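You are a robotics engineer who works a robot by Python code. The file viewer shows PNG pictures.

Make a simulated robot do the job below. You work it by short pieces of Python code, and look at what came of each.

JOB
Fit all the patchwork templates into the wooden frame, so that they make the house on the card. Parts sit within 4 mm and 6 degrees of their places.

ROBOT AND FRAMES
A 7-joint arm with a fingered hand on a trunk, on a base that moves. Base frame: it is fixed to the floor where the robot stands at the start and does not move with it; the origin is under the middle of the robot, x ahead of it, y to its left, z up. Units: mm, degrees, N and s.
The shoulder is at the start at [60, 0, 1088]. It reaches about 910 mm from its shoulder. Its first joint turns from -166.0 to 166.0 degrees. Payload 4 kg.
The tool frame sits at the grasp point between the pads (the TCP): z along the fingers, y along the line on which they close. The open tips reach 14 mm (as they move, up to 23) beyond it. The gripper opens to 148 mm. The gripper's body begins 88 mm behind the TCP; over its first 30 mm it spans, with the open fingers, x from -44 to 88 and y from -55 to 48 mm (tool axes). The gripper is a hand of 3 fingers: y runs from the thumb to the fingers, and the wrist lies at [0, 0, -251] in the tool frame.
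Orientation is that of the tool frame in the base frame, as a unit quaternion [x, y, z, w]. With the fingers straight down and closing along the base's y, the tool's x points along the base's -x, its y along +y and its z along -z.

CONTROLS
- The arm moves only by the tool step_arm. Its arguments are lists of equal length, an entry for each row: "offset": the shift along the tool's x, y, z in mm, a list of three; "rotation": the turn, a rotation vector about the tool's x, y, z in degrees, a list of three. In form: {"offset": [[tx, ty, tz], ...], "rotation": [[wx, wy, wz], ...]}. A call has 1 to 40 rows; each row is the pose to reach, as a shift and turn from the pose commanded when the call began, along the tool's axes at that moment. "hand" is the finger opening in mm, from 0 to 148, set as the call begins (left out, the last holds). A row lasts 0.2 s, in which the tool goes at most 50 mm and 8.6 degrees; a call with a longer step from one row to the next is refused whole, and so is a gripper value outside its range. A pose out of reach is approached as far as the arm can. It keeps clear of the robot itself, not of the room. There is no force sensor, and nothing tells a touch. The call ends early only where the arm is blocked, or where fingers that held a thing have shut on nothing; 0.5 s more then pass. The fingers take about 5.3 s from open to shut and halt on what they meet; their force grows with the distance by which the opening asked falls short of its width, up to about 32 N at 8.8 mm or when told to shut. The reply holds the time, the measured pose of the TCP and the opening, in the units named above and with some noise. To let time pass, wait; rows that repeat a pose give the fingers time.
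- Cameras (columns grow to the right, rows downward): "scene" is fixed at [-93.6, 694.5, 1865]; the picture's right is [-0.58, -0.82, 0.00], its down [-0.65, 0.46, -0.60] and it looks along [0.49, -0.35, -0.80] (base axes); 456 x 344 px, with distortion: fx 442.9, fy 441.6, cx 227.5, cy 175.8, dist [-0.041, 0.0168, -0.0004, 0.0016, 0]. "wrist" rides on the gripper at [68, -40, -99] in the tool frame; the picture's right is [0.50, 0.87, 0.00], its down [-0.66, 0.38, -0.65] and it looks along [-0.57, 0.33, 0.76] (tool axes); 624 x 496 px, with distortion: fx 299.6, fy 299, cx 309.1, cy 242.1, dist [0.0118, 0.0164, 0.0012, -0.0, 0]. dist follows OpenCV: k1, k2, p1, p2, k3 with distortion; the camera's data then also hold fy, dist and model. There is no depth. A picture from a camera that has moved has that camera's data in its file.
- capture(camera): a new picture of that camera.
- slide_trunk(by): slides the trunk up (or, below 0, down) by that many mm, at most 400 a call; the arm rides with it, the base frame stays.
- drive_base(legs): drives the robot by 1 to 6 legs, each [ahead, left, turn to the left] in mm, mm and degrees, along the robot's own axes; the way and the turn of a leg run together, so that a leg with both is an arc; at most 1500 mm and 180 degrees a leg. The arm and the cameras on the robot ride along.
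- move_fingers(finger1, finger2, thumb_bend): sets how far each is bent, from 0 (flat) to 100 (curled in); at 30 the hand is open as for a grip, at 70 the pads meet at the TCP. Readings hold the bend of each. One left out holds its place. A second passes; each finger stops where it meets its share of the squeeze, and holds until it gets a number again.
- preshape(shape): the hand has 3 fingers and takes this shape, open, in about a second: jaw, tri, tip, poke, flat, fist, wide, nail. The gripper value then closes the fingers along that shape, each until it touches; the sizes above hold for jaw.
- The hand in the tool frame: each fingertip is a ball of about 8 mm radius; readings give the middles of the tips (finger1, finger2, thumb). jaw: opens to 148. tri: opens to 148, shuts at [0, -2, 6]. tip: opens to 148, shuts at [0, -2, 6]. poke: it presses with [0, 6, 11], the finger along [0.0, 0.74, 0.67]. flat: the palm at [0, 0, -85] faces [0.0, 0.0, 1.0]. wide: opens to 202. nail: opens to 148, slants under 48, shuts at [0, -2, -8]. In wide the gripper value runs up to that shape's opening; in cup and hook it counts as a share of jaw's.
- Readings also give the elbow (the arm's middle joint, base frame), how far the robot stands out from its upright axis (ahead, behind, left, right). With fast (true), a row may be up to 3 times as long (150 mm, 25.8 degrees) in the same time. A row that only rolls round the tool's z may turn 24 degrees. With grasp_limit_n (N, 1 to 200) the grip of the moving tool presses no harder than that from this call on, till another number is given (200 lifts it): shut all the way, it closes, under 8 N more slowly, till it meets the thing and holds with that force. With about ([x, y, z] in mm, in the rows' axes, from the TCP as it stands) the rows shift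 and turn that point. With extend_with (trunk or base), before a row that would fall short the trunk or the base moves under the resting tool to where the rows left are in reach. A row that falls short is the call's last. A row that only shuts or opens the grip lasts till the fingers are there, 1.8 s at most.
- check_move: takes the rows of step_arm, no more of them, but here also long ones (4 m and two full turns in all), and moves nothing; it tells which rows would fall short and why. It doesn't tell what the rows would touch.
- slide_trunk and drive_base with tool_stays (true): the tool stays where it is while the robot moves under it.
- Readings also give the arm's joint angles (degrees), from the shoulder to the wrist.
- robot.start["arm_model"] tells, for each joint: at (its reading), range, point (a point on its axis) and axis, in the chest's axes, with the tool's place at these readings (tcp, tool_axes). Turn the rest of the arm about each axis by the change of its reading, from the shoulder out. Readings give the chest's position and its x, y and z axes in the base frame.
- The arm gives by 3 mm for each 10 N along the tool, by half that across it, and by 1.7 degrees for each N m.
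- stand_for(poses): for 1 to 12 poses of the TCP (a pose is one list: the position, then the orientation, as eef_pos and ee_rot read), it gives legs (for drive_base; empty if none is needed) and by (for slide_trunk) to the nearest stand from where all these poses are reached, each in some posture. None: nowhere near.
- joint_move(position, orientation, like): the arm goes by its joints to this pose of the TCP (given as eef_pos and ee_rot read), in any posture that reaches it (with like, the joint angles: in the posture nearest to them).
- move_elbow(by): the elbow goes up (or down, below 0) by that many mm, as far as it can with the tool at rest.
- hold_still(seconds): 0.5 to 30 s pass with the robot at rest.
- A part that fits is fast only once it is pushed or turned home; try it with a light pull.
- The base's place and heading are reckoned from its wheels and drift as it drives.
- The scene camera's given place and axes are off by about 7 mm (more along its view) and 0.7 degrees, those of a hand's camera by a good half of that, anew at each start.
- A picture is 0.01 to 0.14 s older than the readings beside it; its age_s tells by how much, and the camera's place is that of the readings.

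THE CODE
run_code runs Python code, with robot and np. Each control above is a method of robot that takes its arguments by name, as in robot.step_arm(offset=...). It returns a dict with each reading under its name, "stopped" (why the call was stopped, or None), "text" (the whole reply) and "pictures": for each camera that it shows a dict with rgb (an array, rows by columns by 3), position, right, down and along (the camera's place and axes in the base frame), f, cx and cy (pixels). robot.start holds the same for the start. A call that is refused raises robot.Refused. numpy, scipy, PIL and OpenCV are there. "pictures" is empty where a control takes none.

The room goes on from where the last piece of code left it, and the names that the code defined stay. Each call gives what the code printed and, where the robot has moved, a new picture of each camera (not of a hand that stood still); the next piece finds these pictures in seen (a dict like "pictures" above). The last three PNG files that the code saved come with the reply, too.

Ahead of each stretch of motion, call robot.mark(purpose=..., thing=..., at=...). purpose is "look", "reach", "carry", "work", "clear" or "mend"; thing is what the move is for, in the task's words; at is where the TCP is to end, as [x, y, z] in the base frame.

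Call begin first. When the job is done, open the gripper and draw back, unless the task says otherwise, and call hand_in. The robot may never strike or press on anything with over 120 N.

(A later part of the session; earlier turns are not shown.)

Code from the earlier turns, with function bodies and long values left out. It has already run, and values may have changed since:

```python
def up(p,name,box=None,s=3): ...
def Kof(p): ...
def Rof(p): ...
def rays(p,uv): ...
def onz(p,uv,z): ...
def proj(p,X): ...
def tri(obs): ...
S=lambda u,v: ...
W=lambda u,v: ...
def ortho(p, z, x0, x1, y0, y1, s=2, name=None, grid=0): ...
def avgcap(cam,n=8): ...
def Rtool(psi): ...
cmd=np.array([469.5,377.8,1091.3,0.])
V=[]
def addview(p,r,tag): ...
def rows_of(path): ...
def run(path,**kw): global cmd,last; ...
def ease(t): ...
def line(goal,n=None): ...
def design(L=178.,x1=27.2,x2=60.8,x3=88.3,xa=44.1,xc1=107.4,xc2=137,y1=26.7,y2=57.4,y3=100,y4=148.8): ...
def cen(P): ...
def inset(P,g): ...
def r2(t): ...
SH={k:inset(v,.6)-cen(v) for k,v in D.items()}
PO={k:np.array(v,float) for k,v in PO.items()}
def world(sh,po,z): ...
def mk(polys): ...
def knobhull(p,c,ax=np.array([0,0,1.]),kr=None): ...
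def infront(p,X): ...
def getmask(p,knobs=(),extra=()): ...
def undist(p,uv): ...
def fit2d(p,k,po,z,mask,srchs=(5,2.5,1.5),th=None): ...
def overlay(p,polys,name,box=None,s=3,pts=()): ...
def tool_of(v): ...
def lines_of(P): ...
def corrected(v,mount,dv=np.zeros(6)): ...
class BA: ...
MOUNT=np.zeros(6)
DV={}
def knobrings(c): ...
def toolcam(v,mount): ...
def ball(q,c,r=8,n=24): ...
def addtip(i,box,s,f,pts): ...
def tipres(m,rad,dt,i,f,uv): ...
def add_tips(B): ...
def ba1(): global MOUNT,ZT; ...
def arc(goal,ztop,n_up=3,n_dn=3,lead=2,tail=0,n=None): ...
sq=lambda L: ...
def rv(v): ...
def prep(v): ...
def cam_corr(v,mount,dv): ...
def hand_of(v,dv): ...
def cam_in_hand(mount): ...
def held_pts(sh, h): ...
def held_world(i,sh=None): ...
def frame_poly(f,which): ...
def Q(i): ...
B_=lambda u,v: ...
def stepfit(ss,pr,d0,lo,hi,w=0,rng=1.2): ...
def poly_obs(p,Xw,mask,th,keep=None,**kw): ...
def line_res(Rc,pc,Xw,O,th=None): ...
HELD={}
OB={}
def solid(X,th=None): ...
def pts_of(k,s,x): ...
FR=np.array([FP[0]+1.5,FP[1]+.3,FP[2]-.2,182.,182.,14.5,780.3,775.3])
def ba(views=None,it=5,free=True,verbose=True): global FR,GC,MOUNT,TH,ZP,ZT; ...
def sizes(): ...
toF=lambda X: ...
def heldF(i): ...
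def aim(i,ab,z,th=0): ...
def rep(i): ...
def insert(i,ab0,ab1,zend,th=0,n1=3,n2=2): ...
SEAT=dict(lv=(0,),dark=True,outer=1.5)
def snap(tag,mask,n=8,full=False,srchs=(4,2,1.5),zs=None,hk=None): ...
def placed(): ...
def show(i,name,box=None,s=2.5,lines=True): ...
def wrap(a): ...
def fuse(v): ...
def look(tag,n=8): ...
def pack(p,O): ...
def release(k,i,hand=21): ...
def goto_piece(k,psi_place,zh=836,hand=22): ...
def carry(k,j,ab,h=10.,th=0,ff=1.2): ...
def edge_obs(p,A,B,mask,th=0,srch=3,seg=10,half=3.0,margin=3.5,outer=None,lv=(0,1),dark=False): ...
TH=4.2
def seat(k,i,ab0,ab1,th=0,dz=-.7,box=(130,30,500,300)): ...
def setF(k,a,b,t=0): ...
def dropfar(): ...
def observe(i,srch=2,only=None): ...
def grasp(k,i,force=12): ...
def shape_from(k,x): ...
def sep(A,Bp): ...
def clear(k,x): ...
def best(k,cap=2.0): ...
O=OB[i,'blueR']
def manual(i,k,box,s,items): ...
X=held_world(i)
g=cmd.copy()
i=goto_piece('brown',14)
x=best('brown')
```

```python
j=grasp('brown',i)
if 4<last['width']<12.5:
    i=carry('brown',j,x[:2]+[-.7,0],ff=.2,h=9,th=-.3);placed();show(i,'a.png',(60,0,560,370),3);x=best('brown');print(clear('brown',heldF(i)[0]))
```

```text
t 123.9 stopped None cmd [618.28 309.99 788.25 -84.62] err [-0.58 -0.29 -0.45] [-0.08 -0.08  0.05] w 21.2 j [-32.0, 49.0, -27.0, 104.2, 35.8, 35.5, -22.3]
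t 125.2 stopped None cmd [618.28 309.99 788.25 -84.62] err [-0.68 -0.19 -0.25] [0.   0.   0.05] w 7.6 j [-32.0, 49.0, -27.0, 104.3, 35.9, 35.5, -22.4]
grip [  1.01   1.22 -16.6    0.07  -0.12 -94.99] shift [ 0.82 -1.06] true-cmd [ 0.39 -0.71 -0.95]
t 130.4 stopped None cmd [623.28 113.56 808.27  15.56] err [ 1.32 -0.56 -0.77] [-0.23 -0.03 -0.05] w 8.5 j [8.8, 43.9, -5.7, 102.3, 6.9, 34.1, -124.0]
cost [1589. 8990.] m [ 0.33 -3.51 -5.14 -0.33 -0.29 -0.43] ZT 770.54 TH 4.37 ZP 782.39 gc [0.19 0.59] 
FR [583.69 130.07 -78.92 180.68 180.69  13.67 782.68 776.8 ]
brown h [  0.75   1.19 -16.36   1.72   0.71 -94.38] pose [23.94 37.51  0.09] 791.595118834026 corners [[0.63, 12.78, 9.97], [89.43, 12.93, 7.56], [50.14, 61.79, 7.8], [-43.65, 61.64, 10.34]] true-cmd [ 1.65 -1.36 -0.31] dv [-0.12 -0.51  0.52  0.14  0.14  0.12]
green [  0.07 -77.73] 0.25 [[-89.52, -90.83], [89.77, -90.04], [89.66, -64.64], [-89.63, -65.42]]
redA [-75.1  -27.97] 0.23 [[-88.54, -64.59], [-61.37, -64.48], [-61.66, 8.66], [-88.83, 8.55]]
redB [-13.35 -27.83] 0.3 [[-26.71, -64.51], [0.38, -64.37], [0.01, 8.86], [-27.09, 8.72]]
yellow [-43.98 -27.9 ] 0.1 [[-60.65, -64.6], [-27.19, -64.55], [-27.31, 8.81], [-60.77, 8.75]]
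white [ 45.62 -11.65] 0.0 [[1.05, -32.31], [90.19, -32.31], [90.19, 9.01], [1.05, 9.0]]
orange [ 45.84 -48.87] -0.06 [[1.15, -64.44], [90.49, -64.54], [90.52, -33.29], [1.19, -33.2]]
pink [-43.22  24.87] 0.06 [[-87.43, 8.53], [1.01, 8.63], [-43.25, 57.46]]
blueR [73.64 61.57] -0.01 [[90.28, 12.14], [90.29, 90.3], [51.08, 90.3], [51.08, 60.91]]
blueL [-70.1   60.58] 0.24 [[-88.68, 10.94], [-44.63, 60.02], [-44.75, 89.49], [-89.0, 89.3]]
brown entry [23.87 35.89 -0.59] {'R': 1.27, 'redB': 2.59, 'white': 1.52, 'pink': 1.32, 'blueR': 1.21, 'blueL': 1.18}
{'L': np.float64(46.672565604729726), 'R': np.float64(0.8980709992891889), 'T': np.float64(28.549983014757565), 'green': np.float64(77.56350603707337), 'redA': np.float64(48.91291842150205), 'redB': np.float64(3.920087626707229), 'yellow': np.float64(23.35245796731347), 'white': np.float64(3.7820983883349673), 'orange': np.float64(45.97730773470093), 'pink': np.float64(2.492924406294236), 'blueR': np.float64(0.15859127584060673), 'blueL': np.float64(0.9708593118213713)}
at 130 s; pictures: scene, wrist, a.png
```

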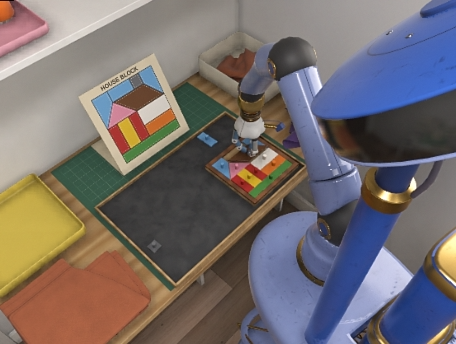

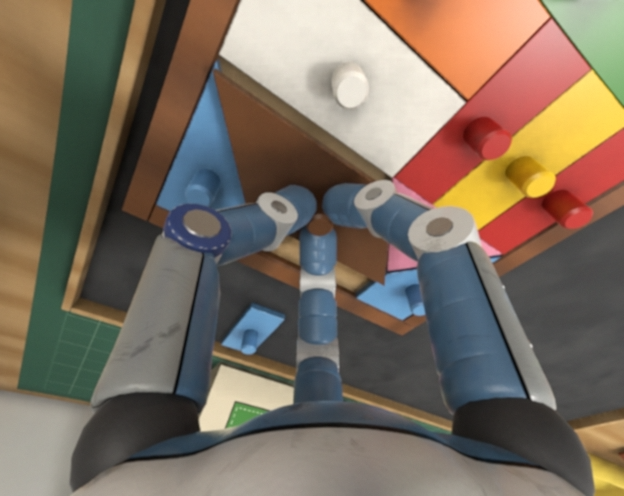

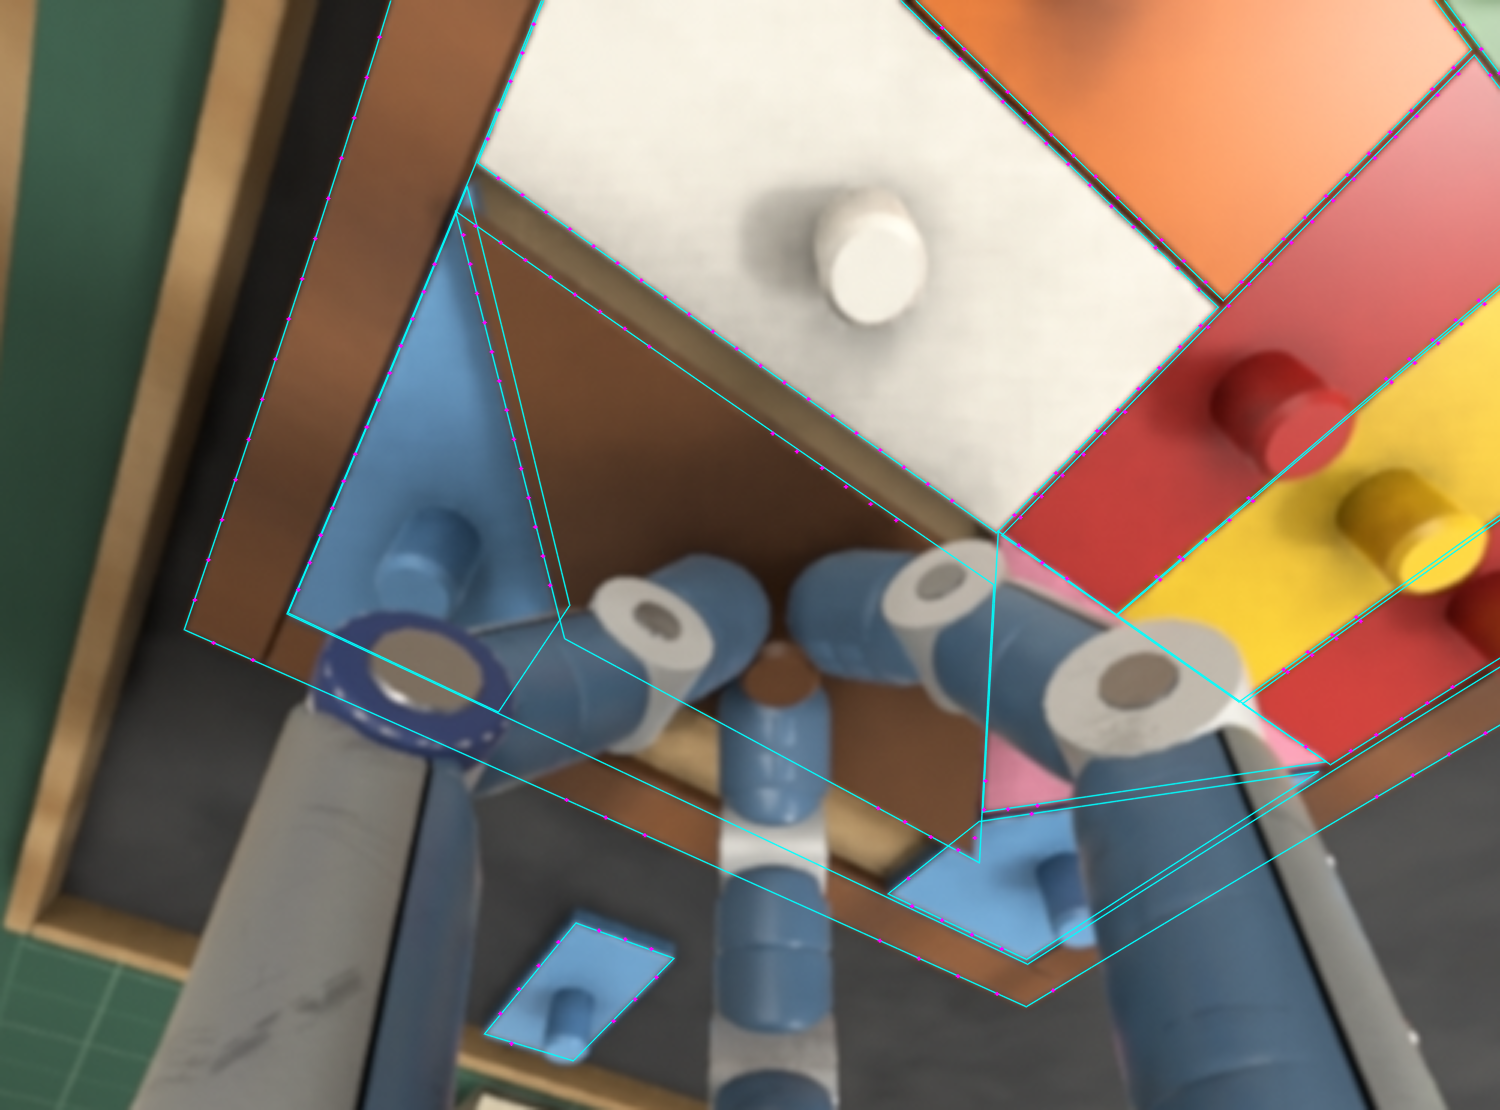

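```python
X=held_world(i);overlay(Q(i),[X,X-[0,0,TH]],'a.png',(200,55,410,295),5);up(V[i],'b.png',(200,55,410,295),5)
O=OB[i,'brown'];print(O['e'],O['w'],line_res(*cam_in_hand(MOUNT),held_pts(SH['brown'],HELD[i][1]),O))
```

```text
[0 0 0 0 0 0 0 0 0 0 0 0 0 0 1 1 1 1 1 1 1 1 1 1 1 1 1 2 2 2 2 3 3 3] [3.15 3.19 3.23 3.27 3.3  3.34 3.54 3.58 3.62 3.66 3.7  3.74 3.78 3.82 0.   0.   0.   0.   0.   0.   0.   0.   0.   0.   0.   0.   0.   0.   0.   0.   0.
 0.   0.   0.  ] [-0.81 -1.2  -1.13 -0.57 -0.78 -0.44 -0.05  0.2   0.13  0.02  0.06 -0.01  0.09 -0.23 -0.6  -0.37 -0.1  -0.17 -0.07 -0.07 -0.04  0.02  0.11  0.08  0.32  0.25
  0.33  0.06 -0.22  0.13 -0.39 -1.94  0.61  0.64]
at 130 s; pictures: a.png, b.png
```

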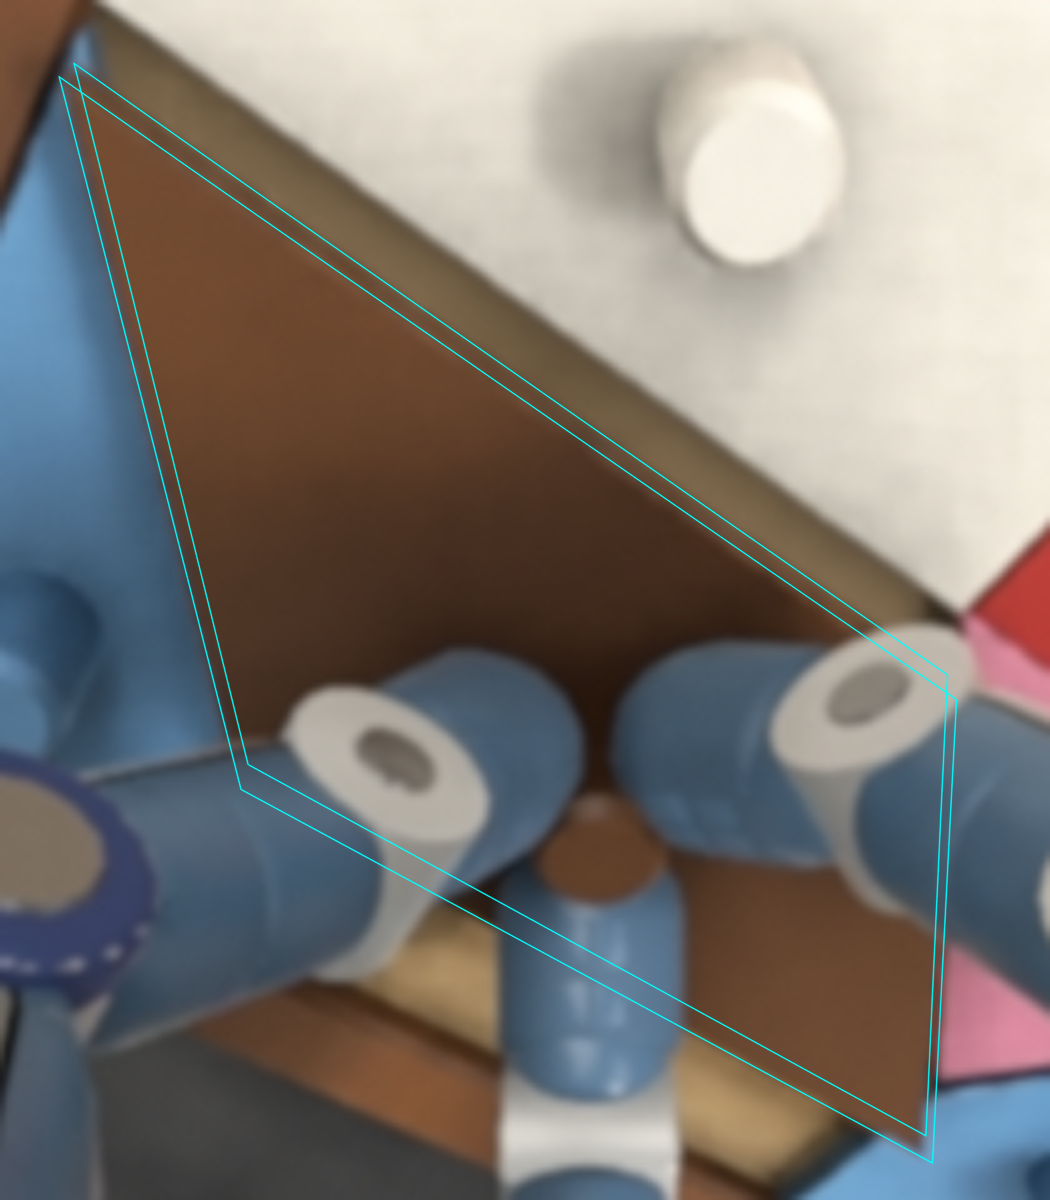

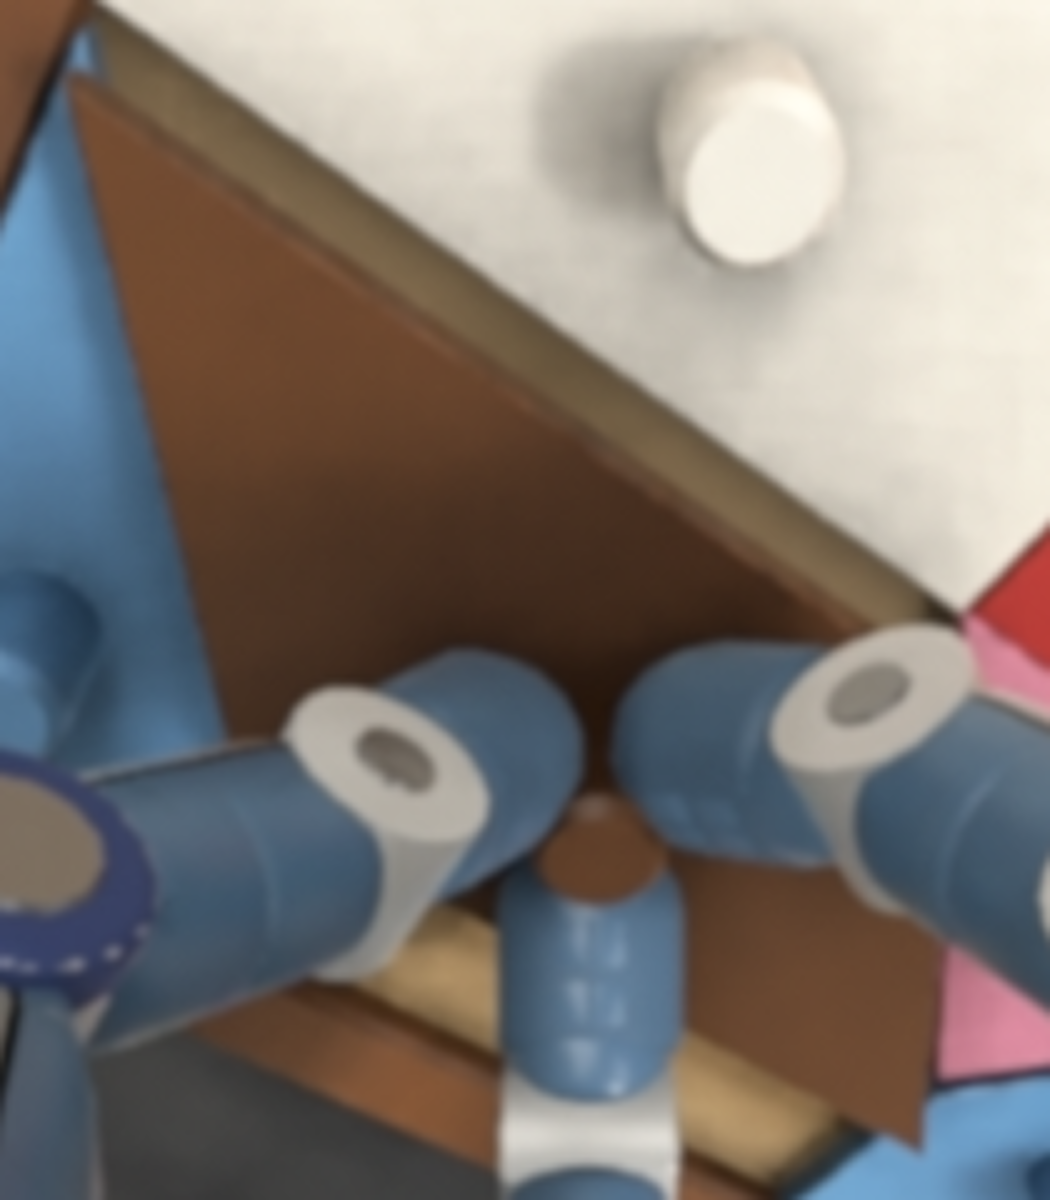

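```python
keep=O['e']!=3;OB[i,'brown']={a:b[keep] for a,b in O.items()}
manual(i,'brown',(200,55),5,[(3,0,(926,1100)),(3,0,(923,1135)),(2,0,(880,1130)),(2,0,(470,912))])
ba([i],free=False);rep(i);print(line_res(*cam_in_hand(MOUNT),held_pts(SH['brown'],HELD[i][1]),OB[i,'brown']))
V[i]['zs']=.6;ba([i],free=False);rep(i);print(line_res(*cam_in_hand(MOUNT),held_pts(SH['brown'],HELD[i][1]),OB[i,'brown']))
print(HELD[j]);show(j,'a.png',(200,55,410,295),5)
```

```text
brown h [  0.97   1.21 -16.41   0.8    1.37 -95.09] pose [24.08 37.61 -0.61] 791.5563888504724 corners [[0.45, 13.18, 9.78], [89.27, 12.23, 8.91], [50.58, 61.57, 7.96], [-43.23, 62.57, 8.88]] true-cmd [ 1.64 -1.36 -0.3 ] dv [-0.13 -0.5   0.53  0.14  0.15  0.11]
[-0.34 -0.8  -0.79 -0.3  -0.56 -0.29 -0.21 -0.02 -0.16 -0.33 -0.34 -0.48 -0.44 -0.82 -0.31 -0.14  0.08 -0.05 -0.01 -0.07 -0.09 -0.09 -0.07 -0.15  0.03 -0.1
 -0.07  0.23 -0.04  0.31 -0.21  0.04 -0.07 -0.6   0.02]
brown h [  0.91   1.24 -16.16   0.71   1.63 -95.17] pose [24.07 37.51 -0.7 ] 791.8146158396344 corners [[0.4, 13.11, 10.1], [89.23, 12.04, 9.41], [50.61, 61.42, 8.17], [-43.2, 62.56, 8.89]] true-cmd [ 1.64 -1.35 -0.29] dv [-0.13 -0.5   0.54  0.13  0.15  0.11]
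[-0.28 -0.74 -0.74 -0.26 -0.53 -0.26 -0.23 -0.04 -0.18 -0.36 -0.38 -0.53 -0.5  -0.88 -0.31 -0.15  0.07 -0.05 -0.02 -0.07 -0.1  -0.09 -0.07 -0.15  0.03 -0.09
 -0.07  0.23 -0.05  0.3  -0.22  0.03 -0.06 -0.61  0.01]
('brown', array([  0.95,   1.25, -16.52,   0.07,  -0.09, -94.99]))
at 130 s; pictures: a.png
```

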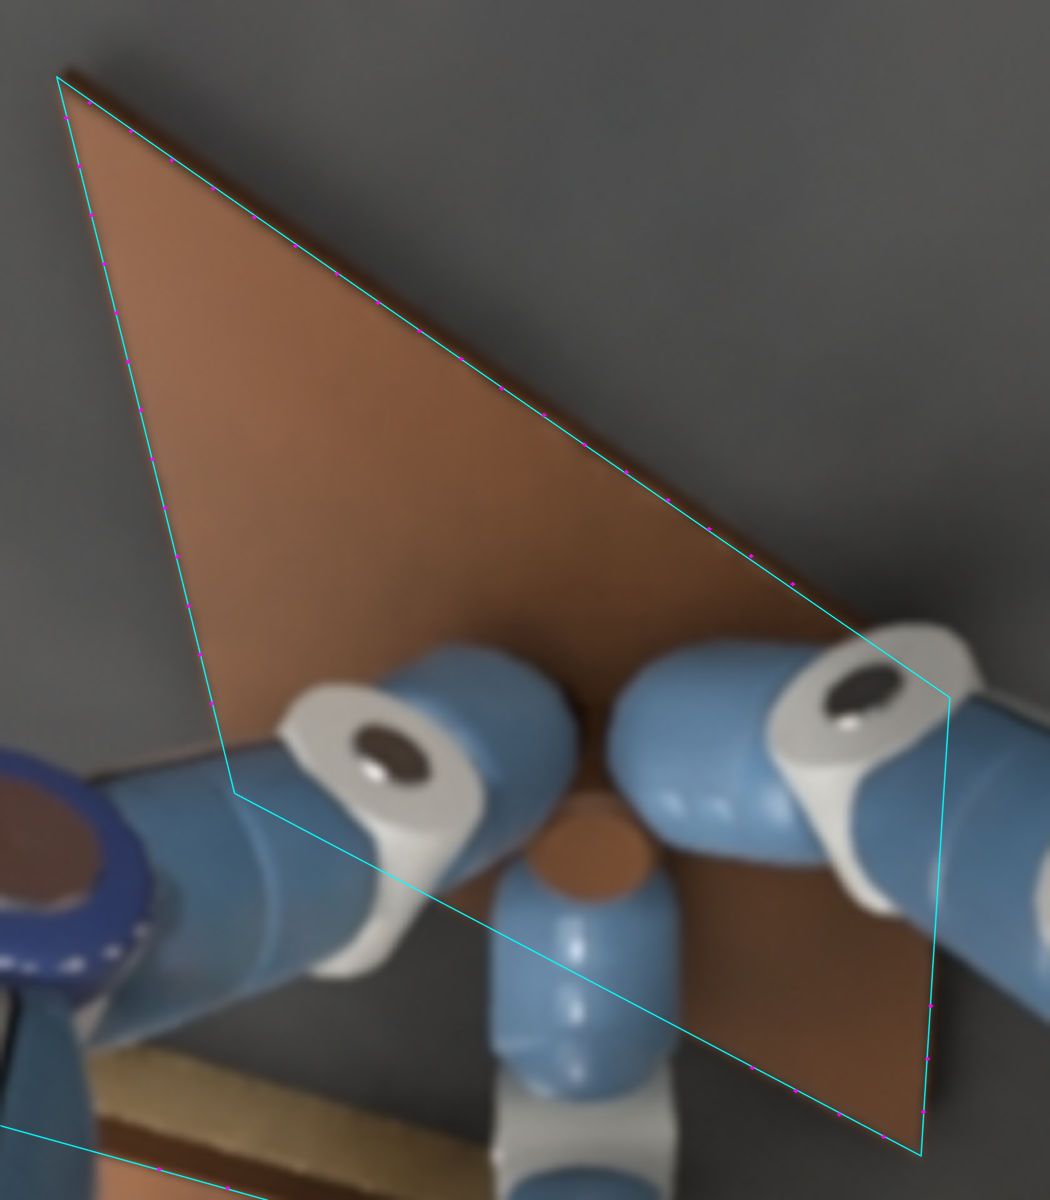

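```python
V[i]['zs']=.15
g=aim(i,[24.2,36.2],FR[6]+6.2,-.45)
r=run([g])
i=snap('brown_over2',7,srchs=(2,1.5))
O=OB[i,'brown'];keep=O['e']!=3;OB[i,'brown']={a:b[keep] for a,b in O.items()};ba([i],free=False);rep(i)
print({a:round(float(b),2) for a,b in clear('brown',heldF(i)[0]).items() if b<5})
X=held_world(i);overlay(Q(i),[X],'a.png',(200,55,410,295),5)
```

```text
t 130.9 stopped None cmd [622.02 113.19 805.33  15.81] err [-0.22 -1.89 -0.33] [-0.11 -0.02  0.29] w 8.5 j [8.0, 44.1, -6.9, 102.7, 8.4, 33.6, -125.9]
brown h [  0.89   1.14 -16.41   0.96   1.33 -95.04] pose [24.12 35.54 -0.08] 788.5826919369964 corners [[0.72, 10.88, 6.85], [89.55, 10.77, 5.75], [50.4, 59.74, 4.93], [-43.42, 59.86, 6.1]] true-cmd [ 0.95 -1.36 -0.34] dv [ 0.35  0.42  0.3   0.05 -0.04  0.03]
{'R': 0.79, 'redB': 2.07, 'white': 1.77, 'pink': 1.31, 'blueR': 1.28, 'blueL': 1.21}
at 131 s; pictures: scene, wrist, a.png
```

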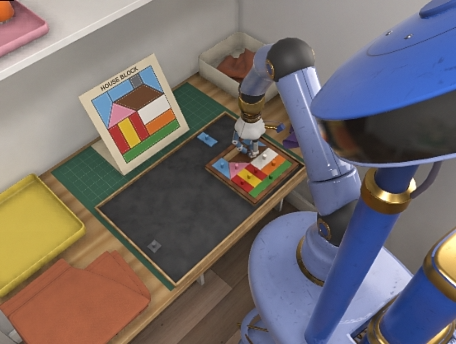

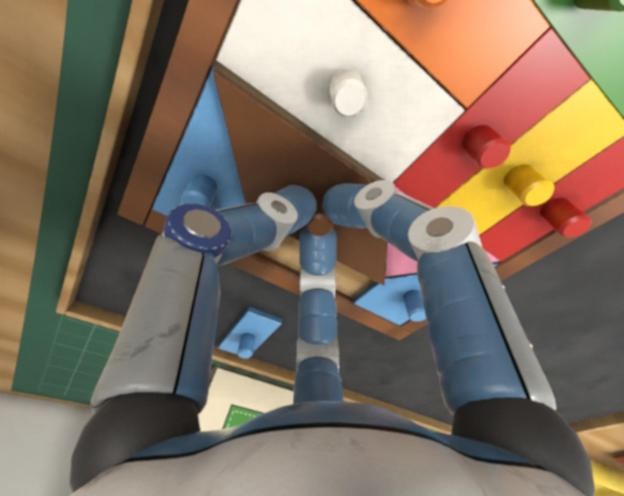

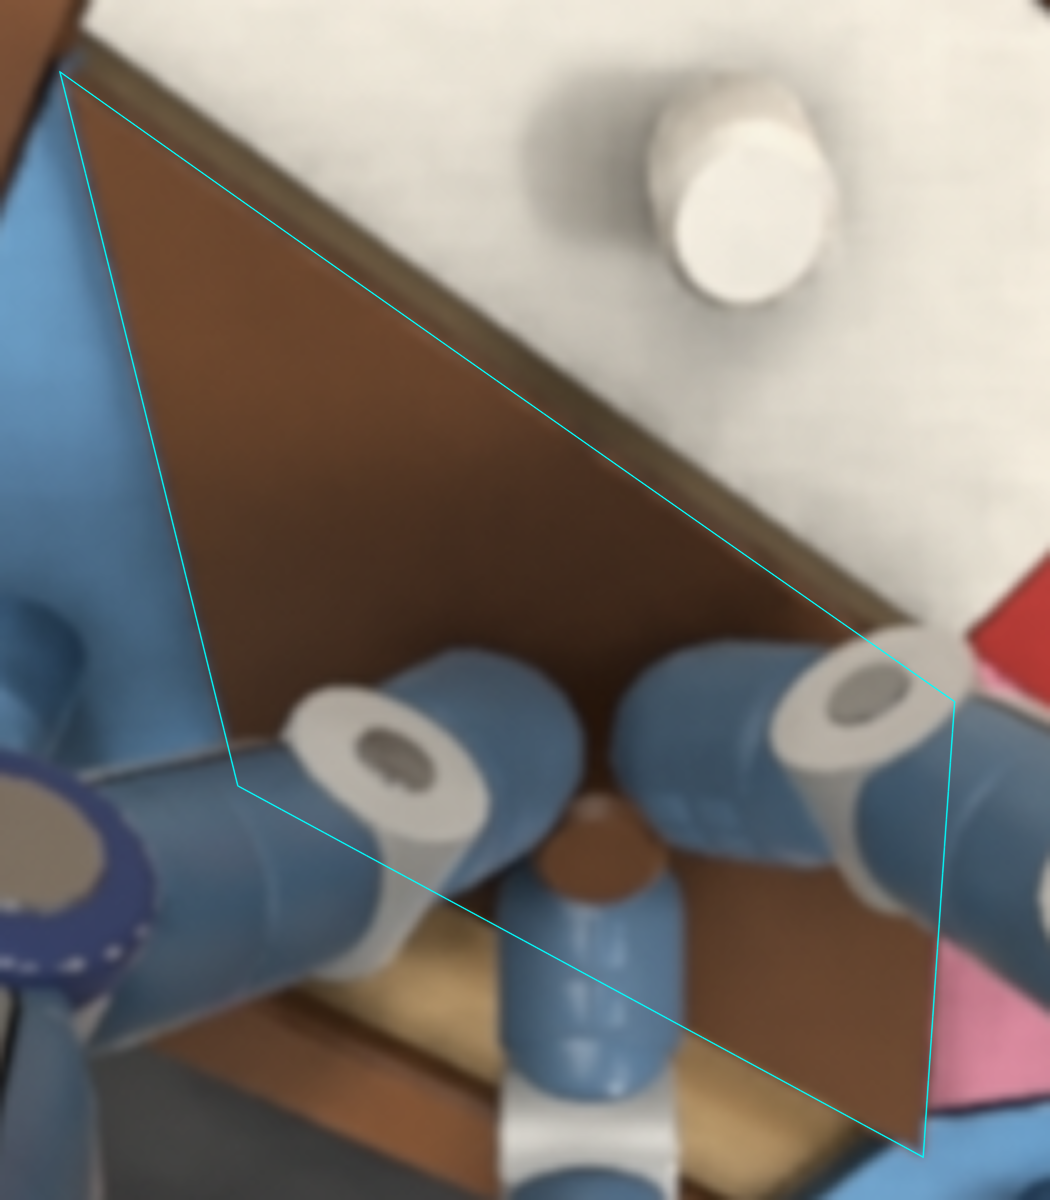

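```python
off=hand_of(V[i],DV[i])[1][2]-V[i]['cmd'][2]
insert(i,[24.1,35.7],[24.3,33.9],FR[6]-.5+.7*off,-.1,n1=2,n2=2)
i=snap('brown_in',7,zs=.2,hk=SEAT,srchs=(2,1.5));rep(i);up(V[i],'b.png',(130,30,500,330),4)
X=held_world(i);overlay(Q(i),[X],'a.png',(200,55,410,295),5)
```

```text
t 131.9 stopped None cmd [620.44 112.7  798.69  15.78] err [ 1.06 -1.2   0.21] [-0.11 -0.02  0.32] w 8.5 j [8.2, 44.7, -6.7, 102.9, 8.4, 32.8, -126.1]
brown h [  0.19   0.68 -16.43   1.26   0.13 -95.19] pose [24.79 33.25 -0.2 ] 782.9572395348885 corners [[1.34, 8.65, 0.89], [90.15, 8.33, -0.81], [51.12, 57.41, -0.39], [-42.68, 57.74, 1.42]] true-cmd [ 0.77 -1.45  0.7 ] dv [-0.24  0.24 -0.4   0.1   0.05  0.01]
at 132 s; pictures: scene, wrist, b.png, a.png
```

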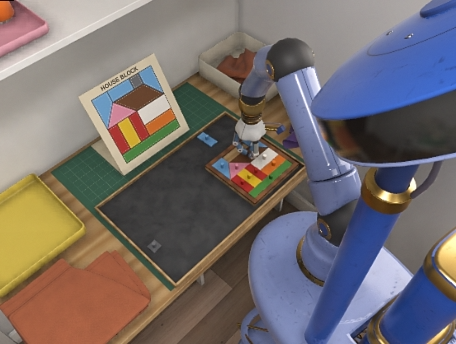

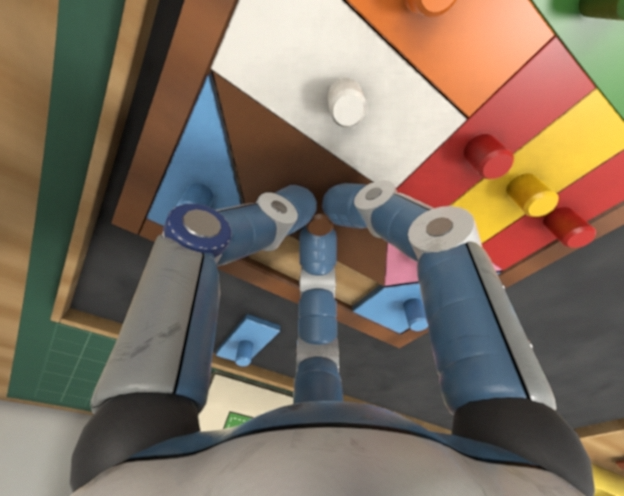

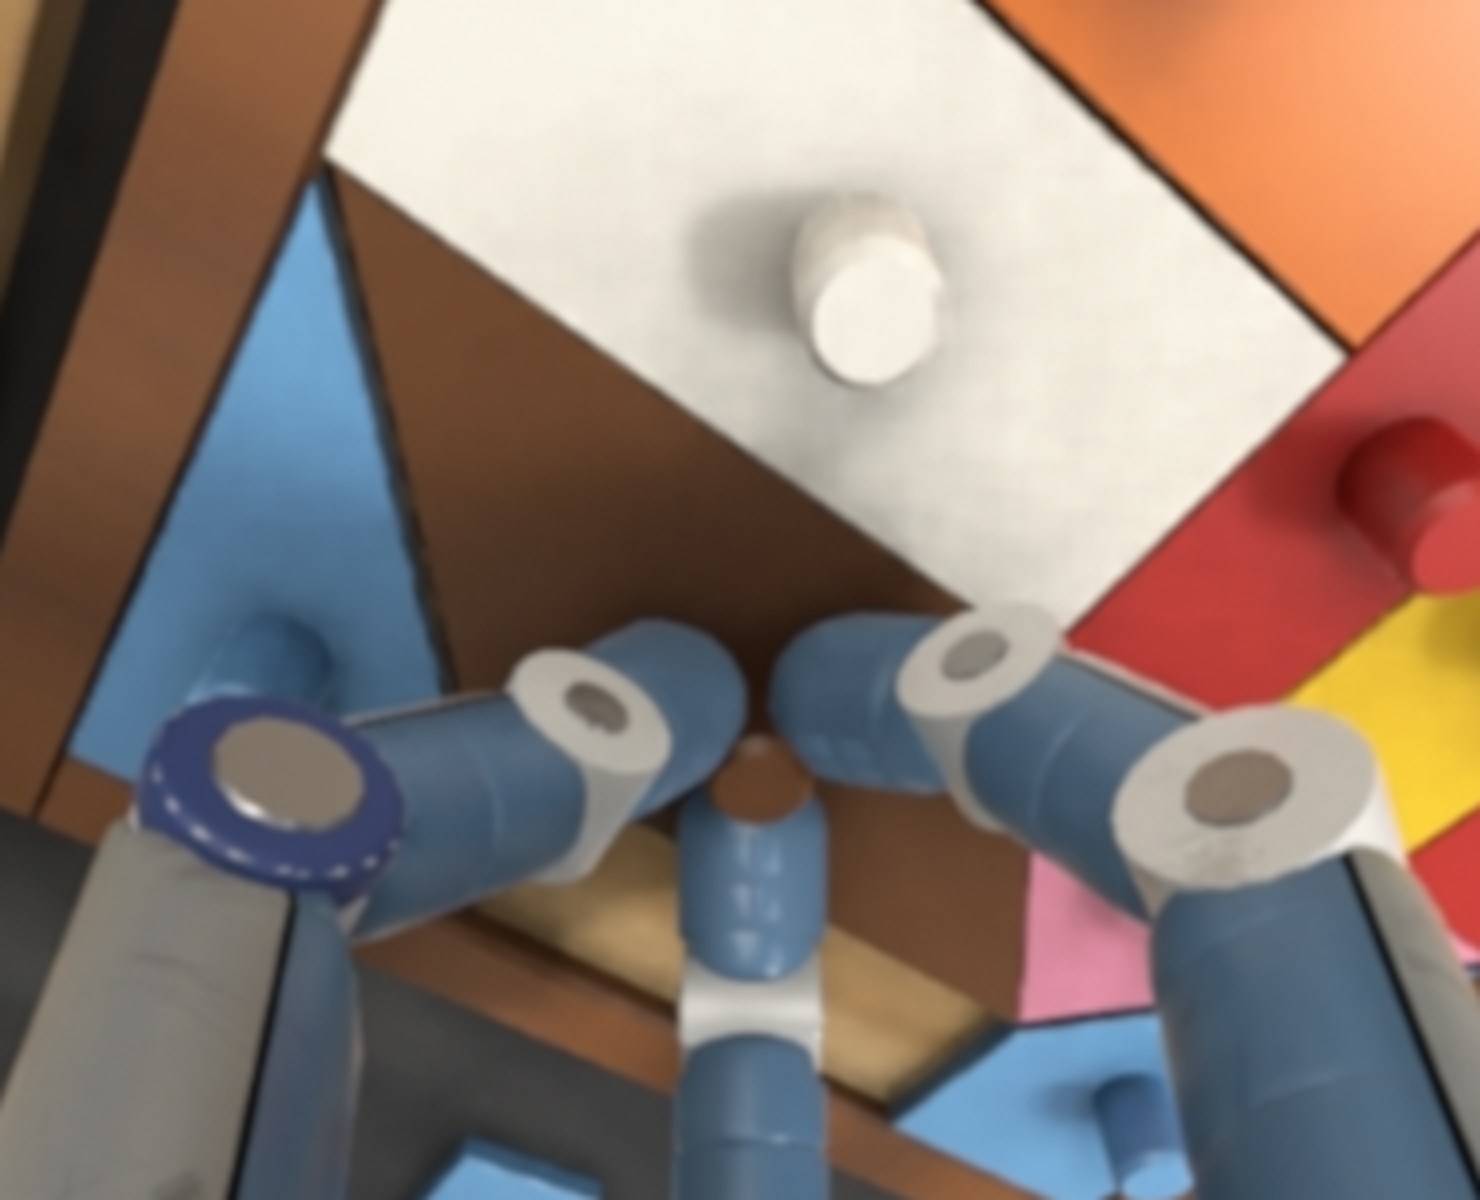

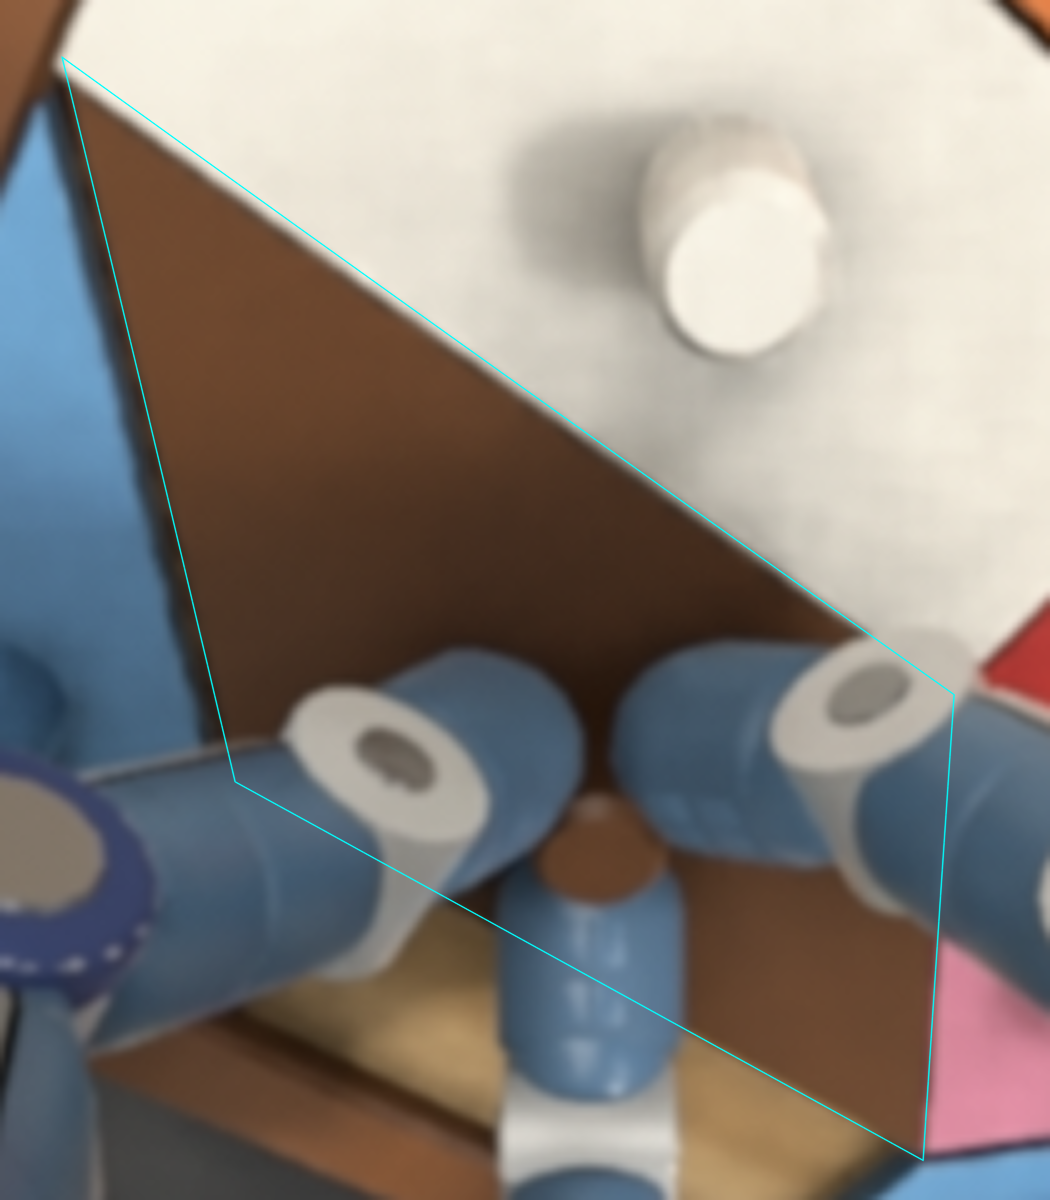

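```python
OB.pop((i,'brown'));HELD[i]=('brown',HELD[i-1][1].copy())
release('brown',i,21);setF('brown',24.4,33.8,0)
i=goto_piece('gray',-49);show(i,'a.png',(0,0,624,400),2.5);x=best('gray')
```

```text
t 133.0 stopped None cmd [620.44 112.7  798.69  15.78] err [-1.34 -0.4  -0.59] [-0.11 -0.02  0.32] w 20.0 j [8.2, 44.6, -6.7, 103.2, 8.4, 32.6, -126.0]
t 136.9 stopped None cmd [514.55 521.37 836.   -45.7 ] err [-1.25 -1.47 -0.5 ] [-0.15 -0.06 -0.09] w 20.3 j [-58.2, 41.3, -22.6, 105.0, 23.8, 38.6, -22.4]
cost [1625. 9539.] m [ 0.34 -3.51 -5.16 -0.33 -0.29 -0.43] ZT 770.55 TH 4.39 ZP 782.44 gc [0.23 0.61] 
FR [583.69 130.05 -78.93 180.7  180.72  13.67 782.69 776.82]
gray [515.11 521.66 -75.65] [29.19 29.18] [-0.07 -0.15  0.    0.  ] true-cmd [-0.24 -1.23 -0.31]
gray entry [34.2 74.2  0. ] {'T': 1.57, 'brown': 1.58, 'blueR': 2.25}
at 137 s; pictures: scene, wrist, rel.png, a.png
```

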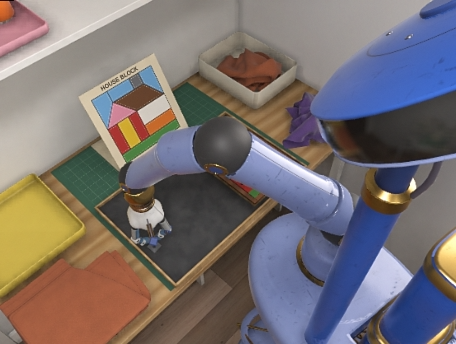

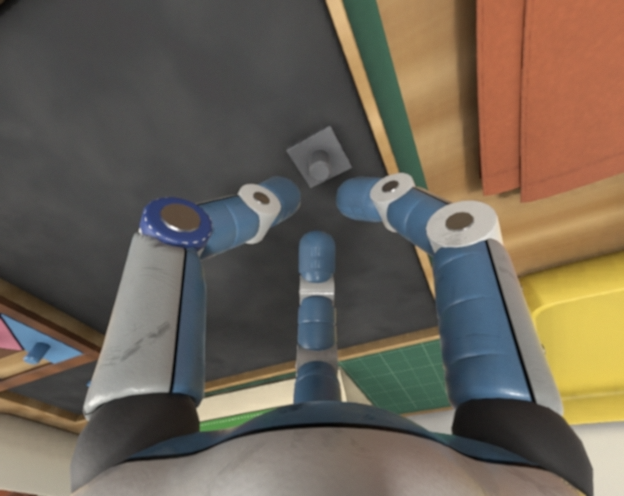

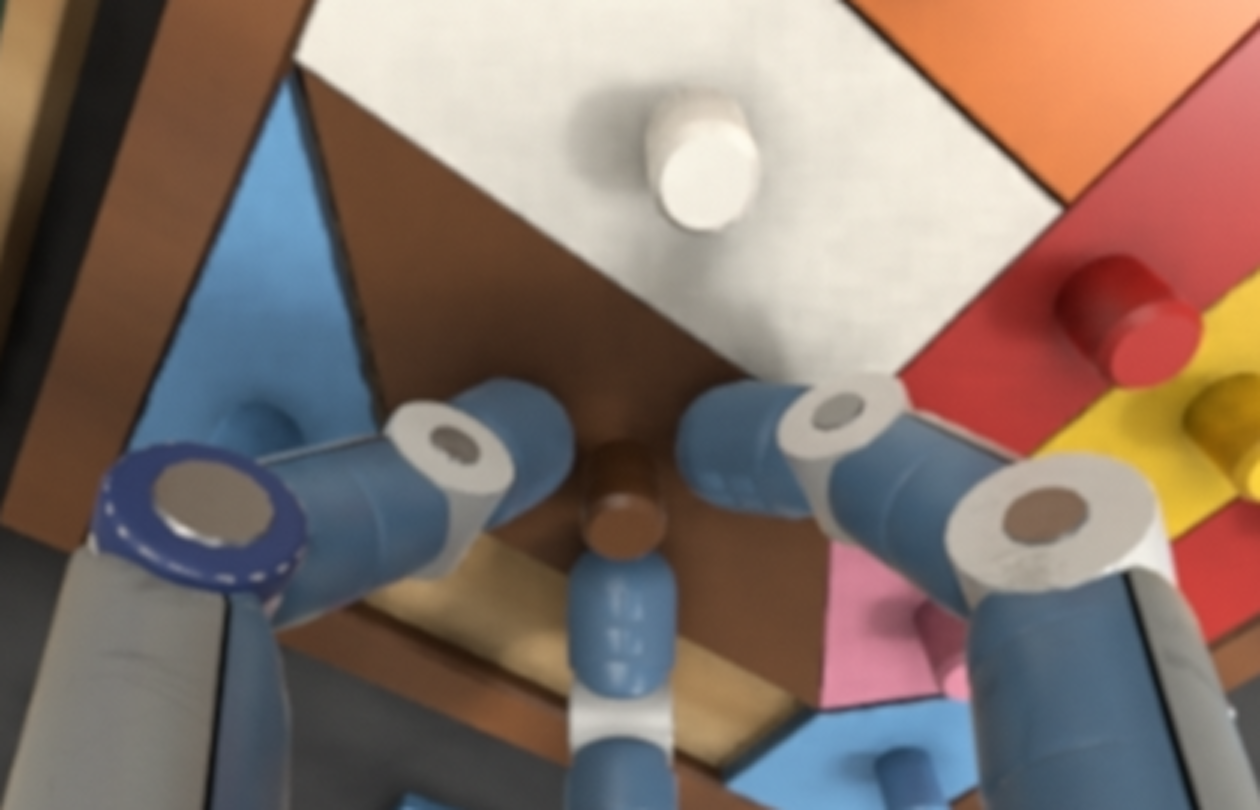

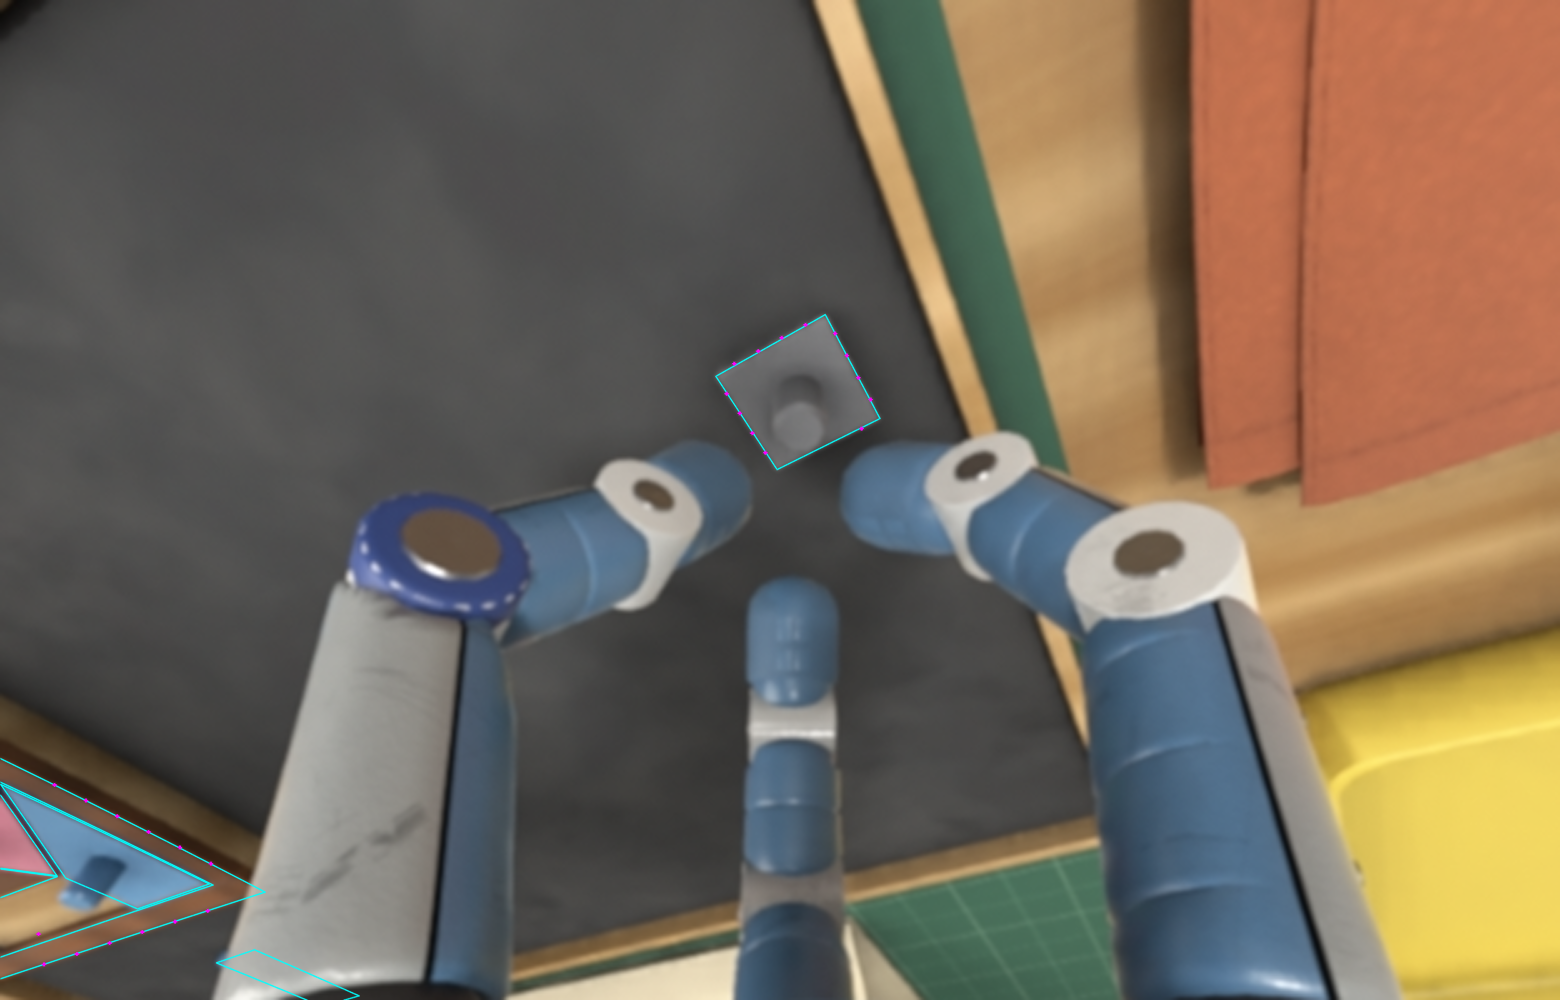

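```python
print(np.linalg.norm(onz(Q(i),[(945/2.5,385/2.5),(925/2.5,330/2.5)],779)[:,:2]-PO['gray'][:2],axis=1))
j=grasp('gray',i);show(j,'g.png',(250,140,390,260),8)
if 4<last['width']<12.5:
    i=carry('gray',j,[33.8,74.0],ff=.2,h=8.5);placed();show(i,'a.png',(60,0,560,370),3);show(i,'b.png',(250,140,390,260),8);x=best('gray')
```

```text
[33.71 33.13]
t 138.2 stopped None cmd [514.69 522.27 788.51 -45.7 ] err [ 0.51 -1.87  1.99] [-0.26 -0.02 -0.09] w 20.3 j [-55.7, 47.0, -19.3, 104.2, 25.9, 33.3, -24.0]
t 139.4 stopped None cmd [514.69 522.27 788.51 -45.7 ] err [ 0.41 -1.67  2.29] [-0.15 -0.06 -0.09] w 9.7 j [-55.7, 46.9, -19.3, 104.3, 25.9, 33.3, -24.0]
grip [  0.83   0.82 -18.41   0.24  -0.14 -30.27] shift [ 1.02 -1.4 ] true-cmd [ 0.27 -1.94  0.53]
t 143.8 stopped None cmd [662.2  110.86 809.6  -48.85] err [ 0.3   0.84 -0.1 ] [-0.3  -0.11  0.18] w 9.5 j [-2.9, 50.0, -21.8, 92.8, 24.9, 42.0, -71.8]
cost [1643. 9797.] m [ 0.34 -3.51 -5.16 -0.33 -0.29 -0.43] ZT 770.58 TH 4.4 ZP 782.46 gc [0.25 0.61] 
FR [583.7  130.05 -78.93 180.71 180.73  13.67 782.71 776.84]
gray h [  0.31   0.71 -18.29   0.14  -0.09 -31.64] pose [33.86 74.28 -1.44] 791.2685753980305 corners [[18.92, 60.07, 8.52], [48.07, 59.34, 8.58], [48.81, 88.48, 8.59], [19.65, 89.22, 8.53]] true-cmd [ 0.16  0.03 -0.05] dv [-0.3   0.04  0.14 -0.01  0.01  0.01]
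green [  0.19 -77.79] 0.27 [[-89.4, -90.91], [89.9, -90.08], [89.78, -64.67], [-89.52, -65.51]]
redA [-75.24 -28.04] -0.11 [[-88.9, -64.59], [-61.73, -64.64], [-61.58, 8.5], [-88.75, 8.55]]
redB [-13.42 -27.87] 0.15 [[-26.87, -64.52], [0.21, -64.45], [0.02, 8.79], [-27.06, 8.72]]
yellow [-44.12 -27.99] -0.14 [[-60.94, -64.63], [-27.49, -64.72], [-27.3, 8.65], [-60.76, 8.74]]
white [ 45.74 -11.73] 0.08 [[1.18, -32.45], [90.35, -32.33], [90.29, 8.99], [1.13, 8.87]]
orange [ 45.62 -49.16] -0.04 [[0.94, -64.75], [90.28, -64.82], [90.31, -33.58], [0.96, -33.51]]
pink [-43.82  25.15] -0.17 [[-88.1, 8.98], [0.34, 8.72], [-43.71, 57.75]]
brown [23.6  34.25] -0.06 [[0.2, 9.61], [89.02, 9.51], [49.83, 58.44], [-43.9, 58.55]]
blueR [73.66 60.63] 0.15 [[90.43, 11.23], [90.23, 89.41], [51.01, 89.31], [51.09, 59.91]]
blueL [-70.19  60.55] 0.36 [[-88.66, 10.86], [-44.71, 60.03], [-44.9, 89.53], [-89.16, 89.25]]
gray entry [34.34 74.43 -0.  ] {'T': 1.36, 'brown': 1.37, 'blueR': 2.09}
at 144 s; pictures: scene, wrist, g.png, a.png, b.png
```

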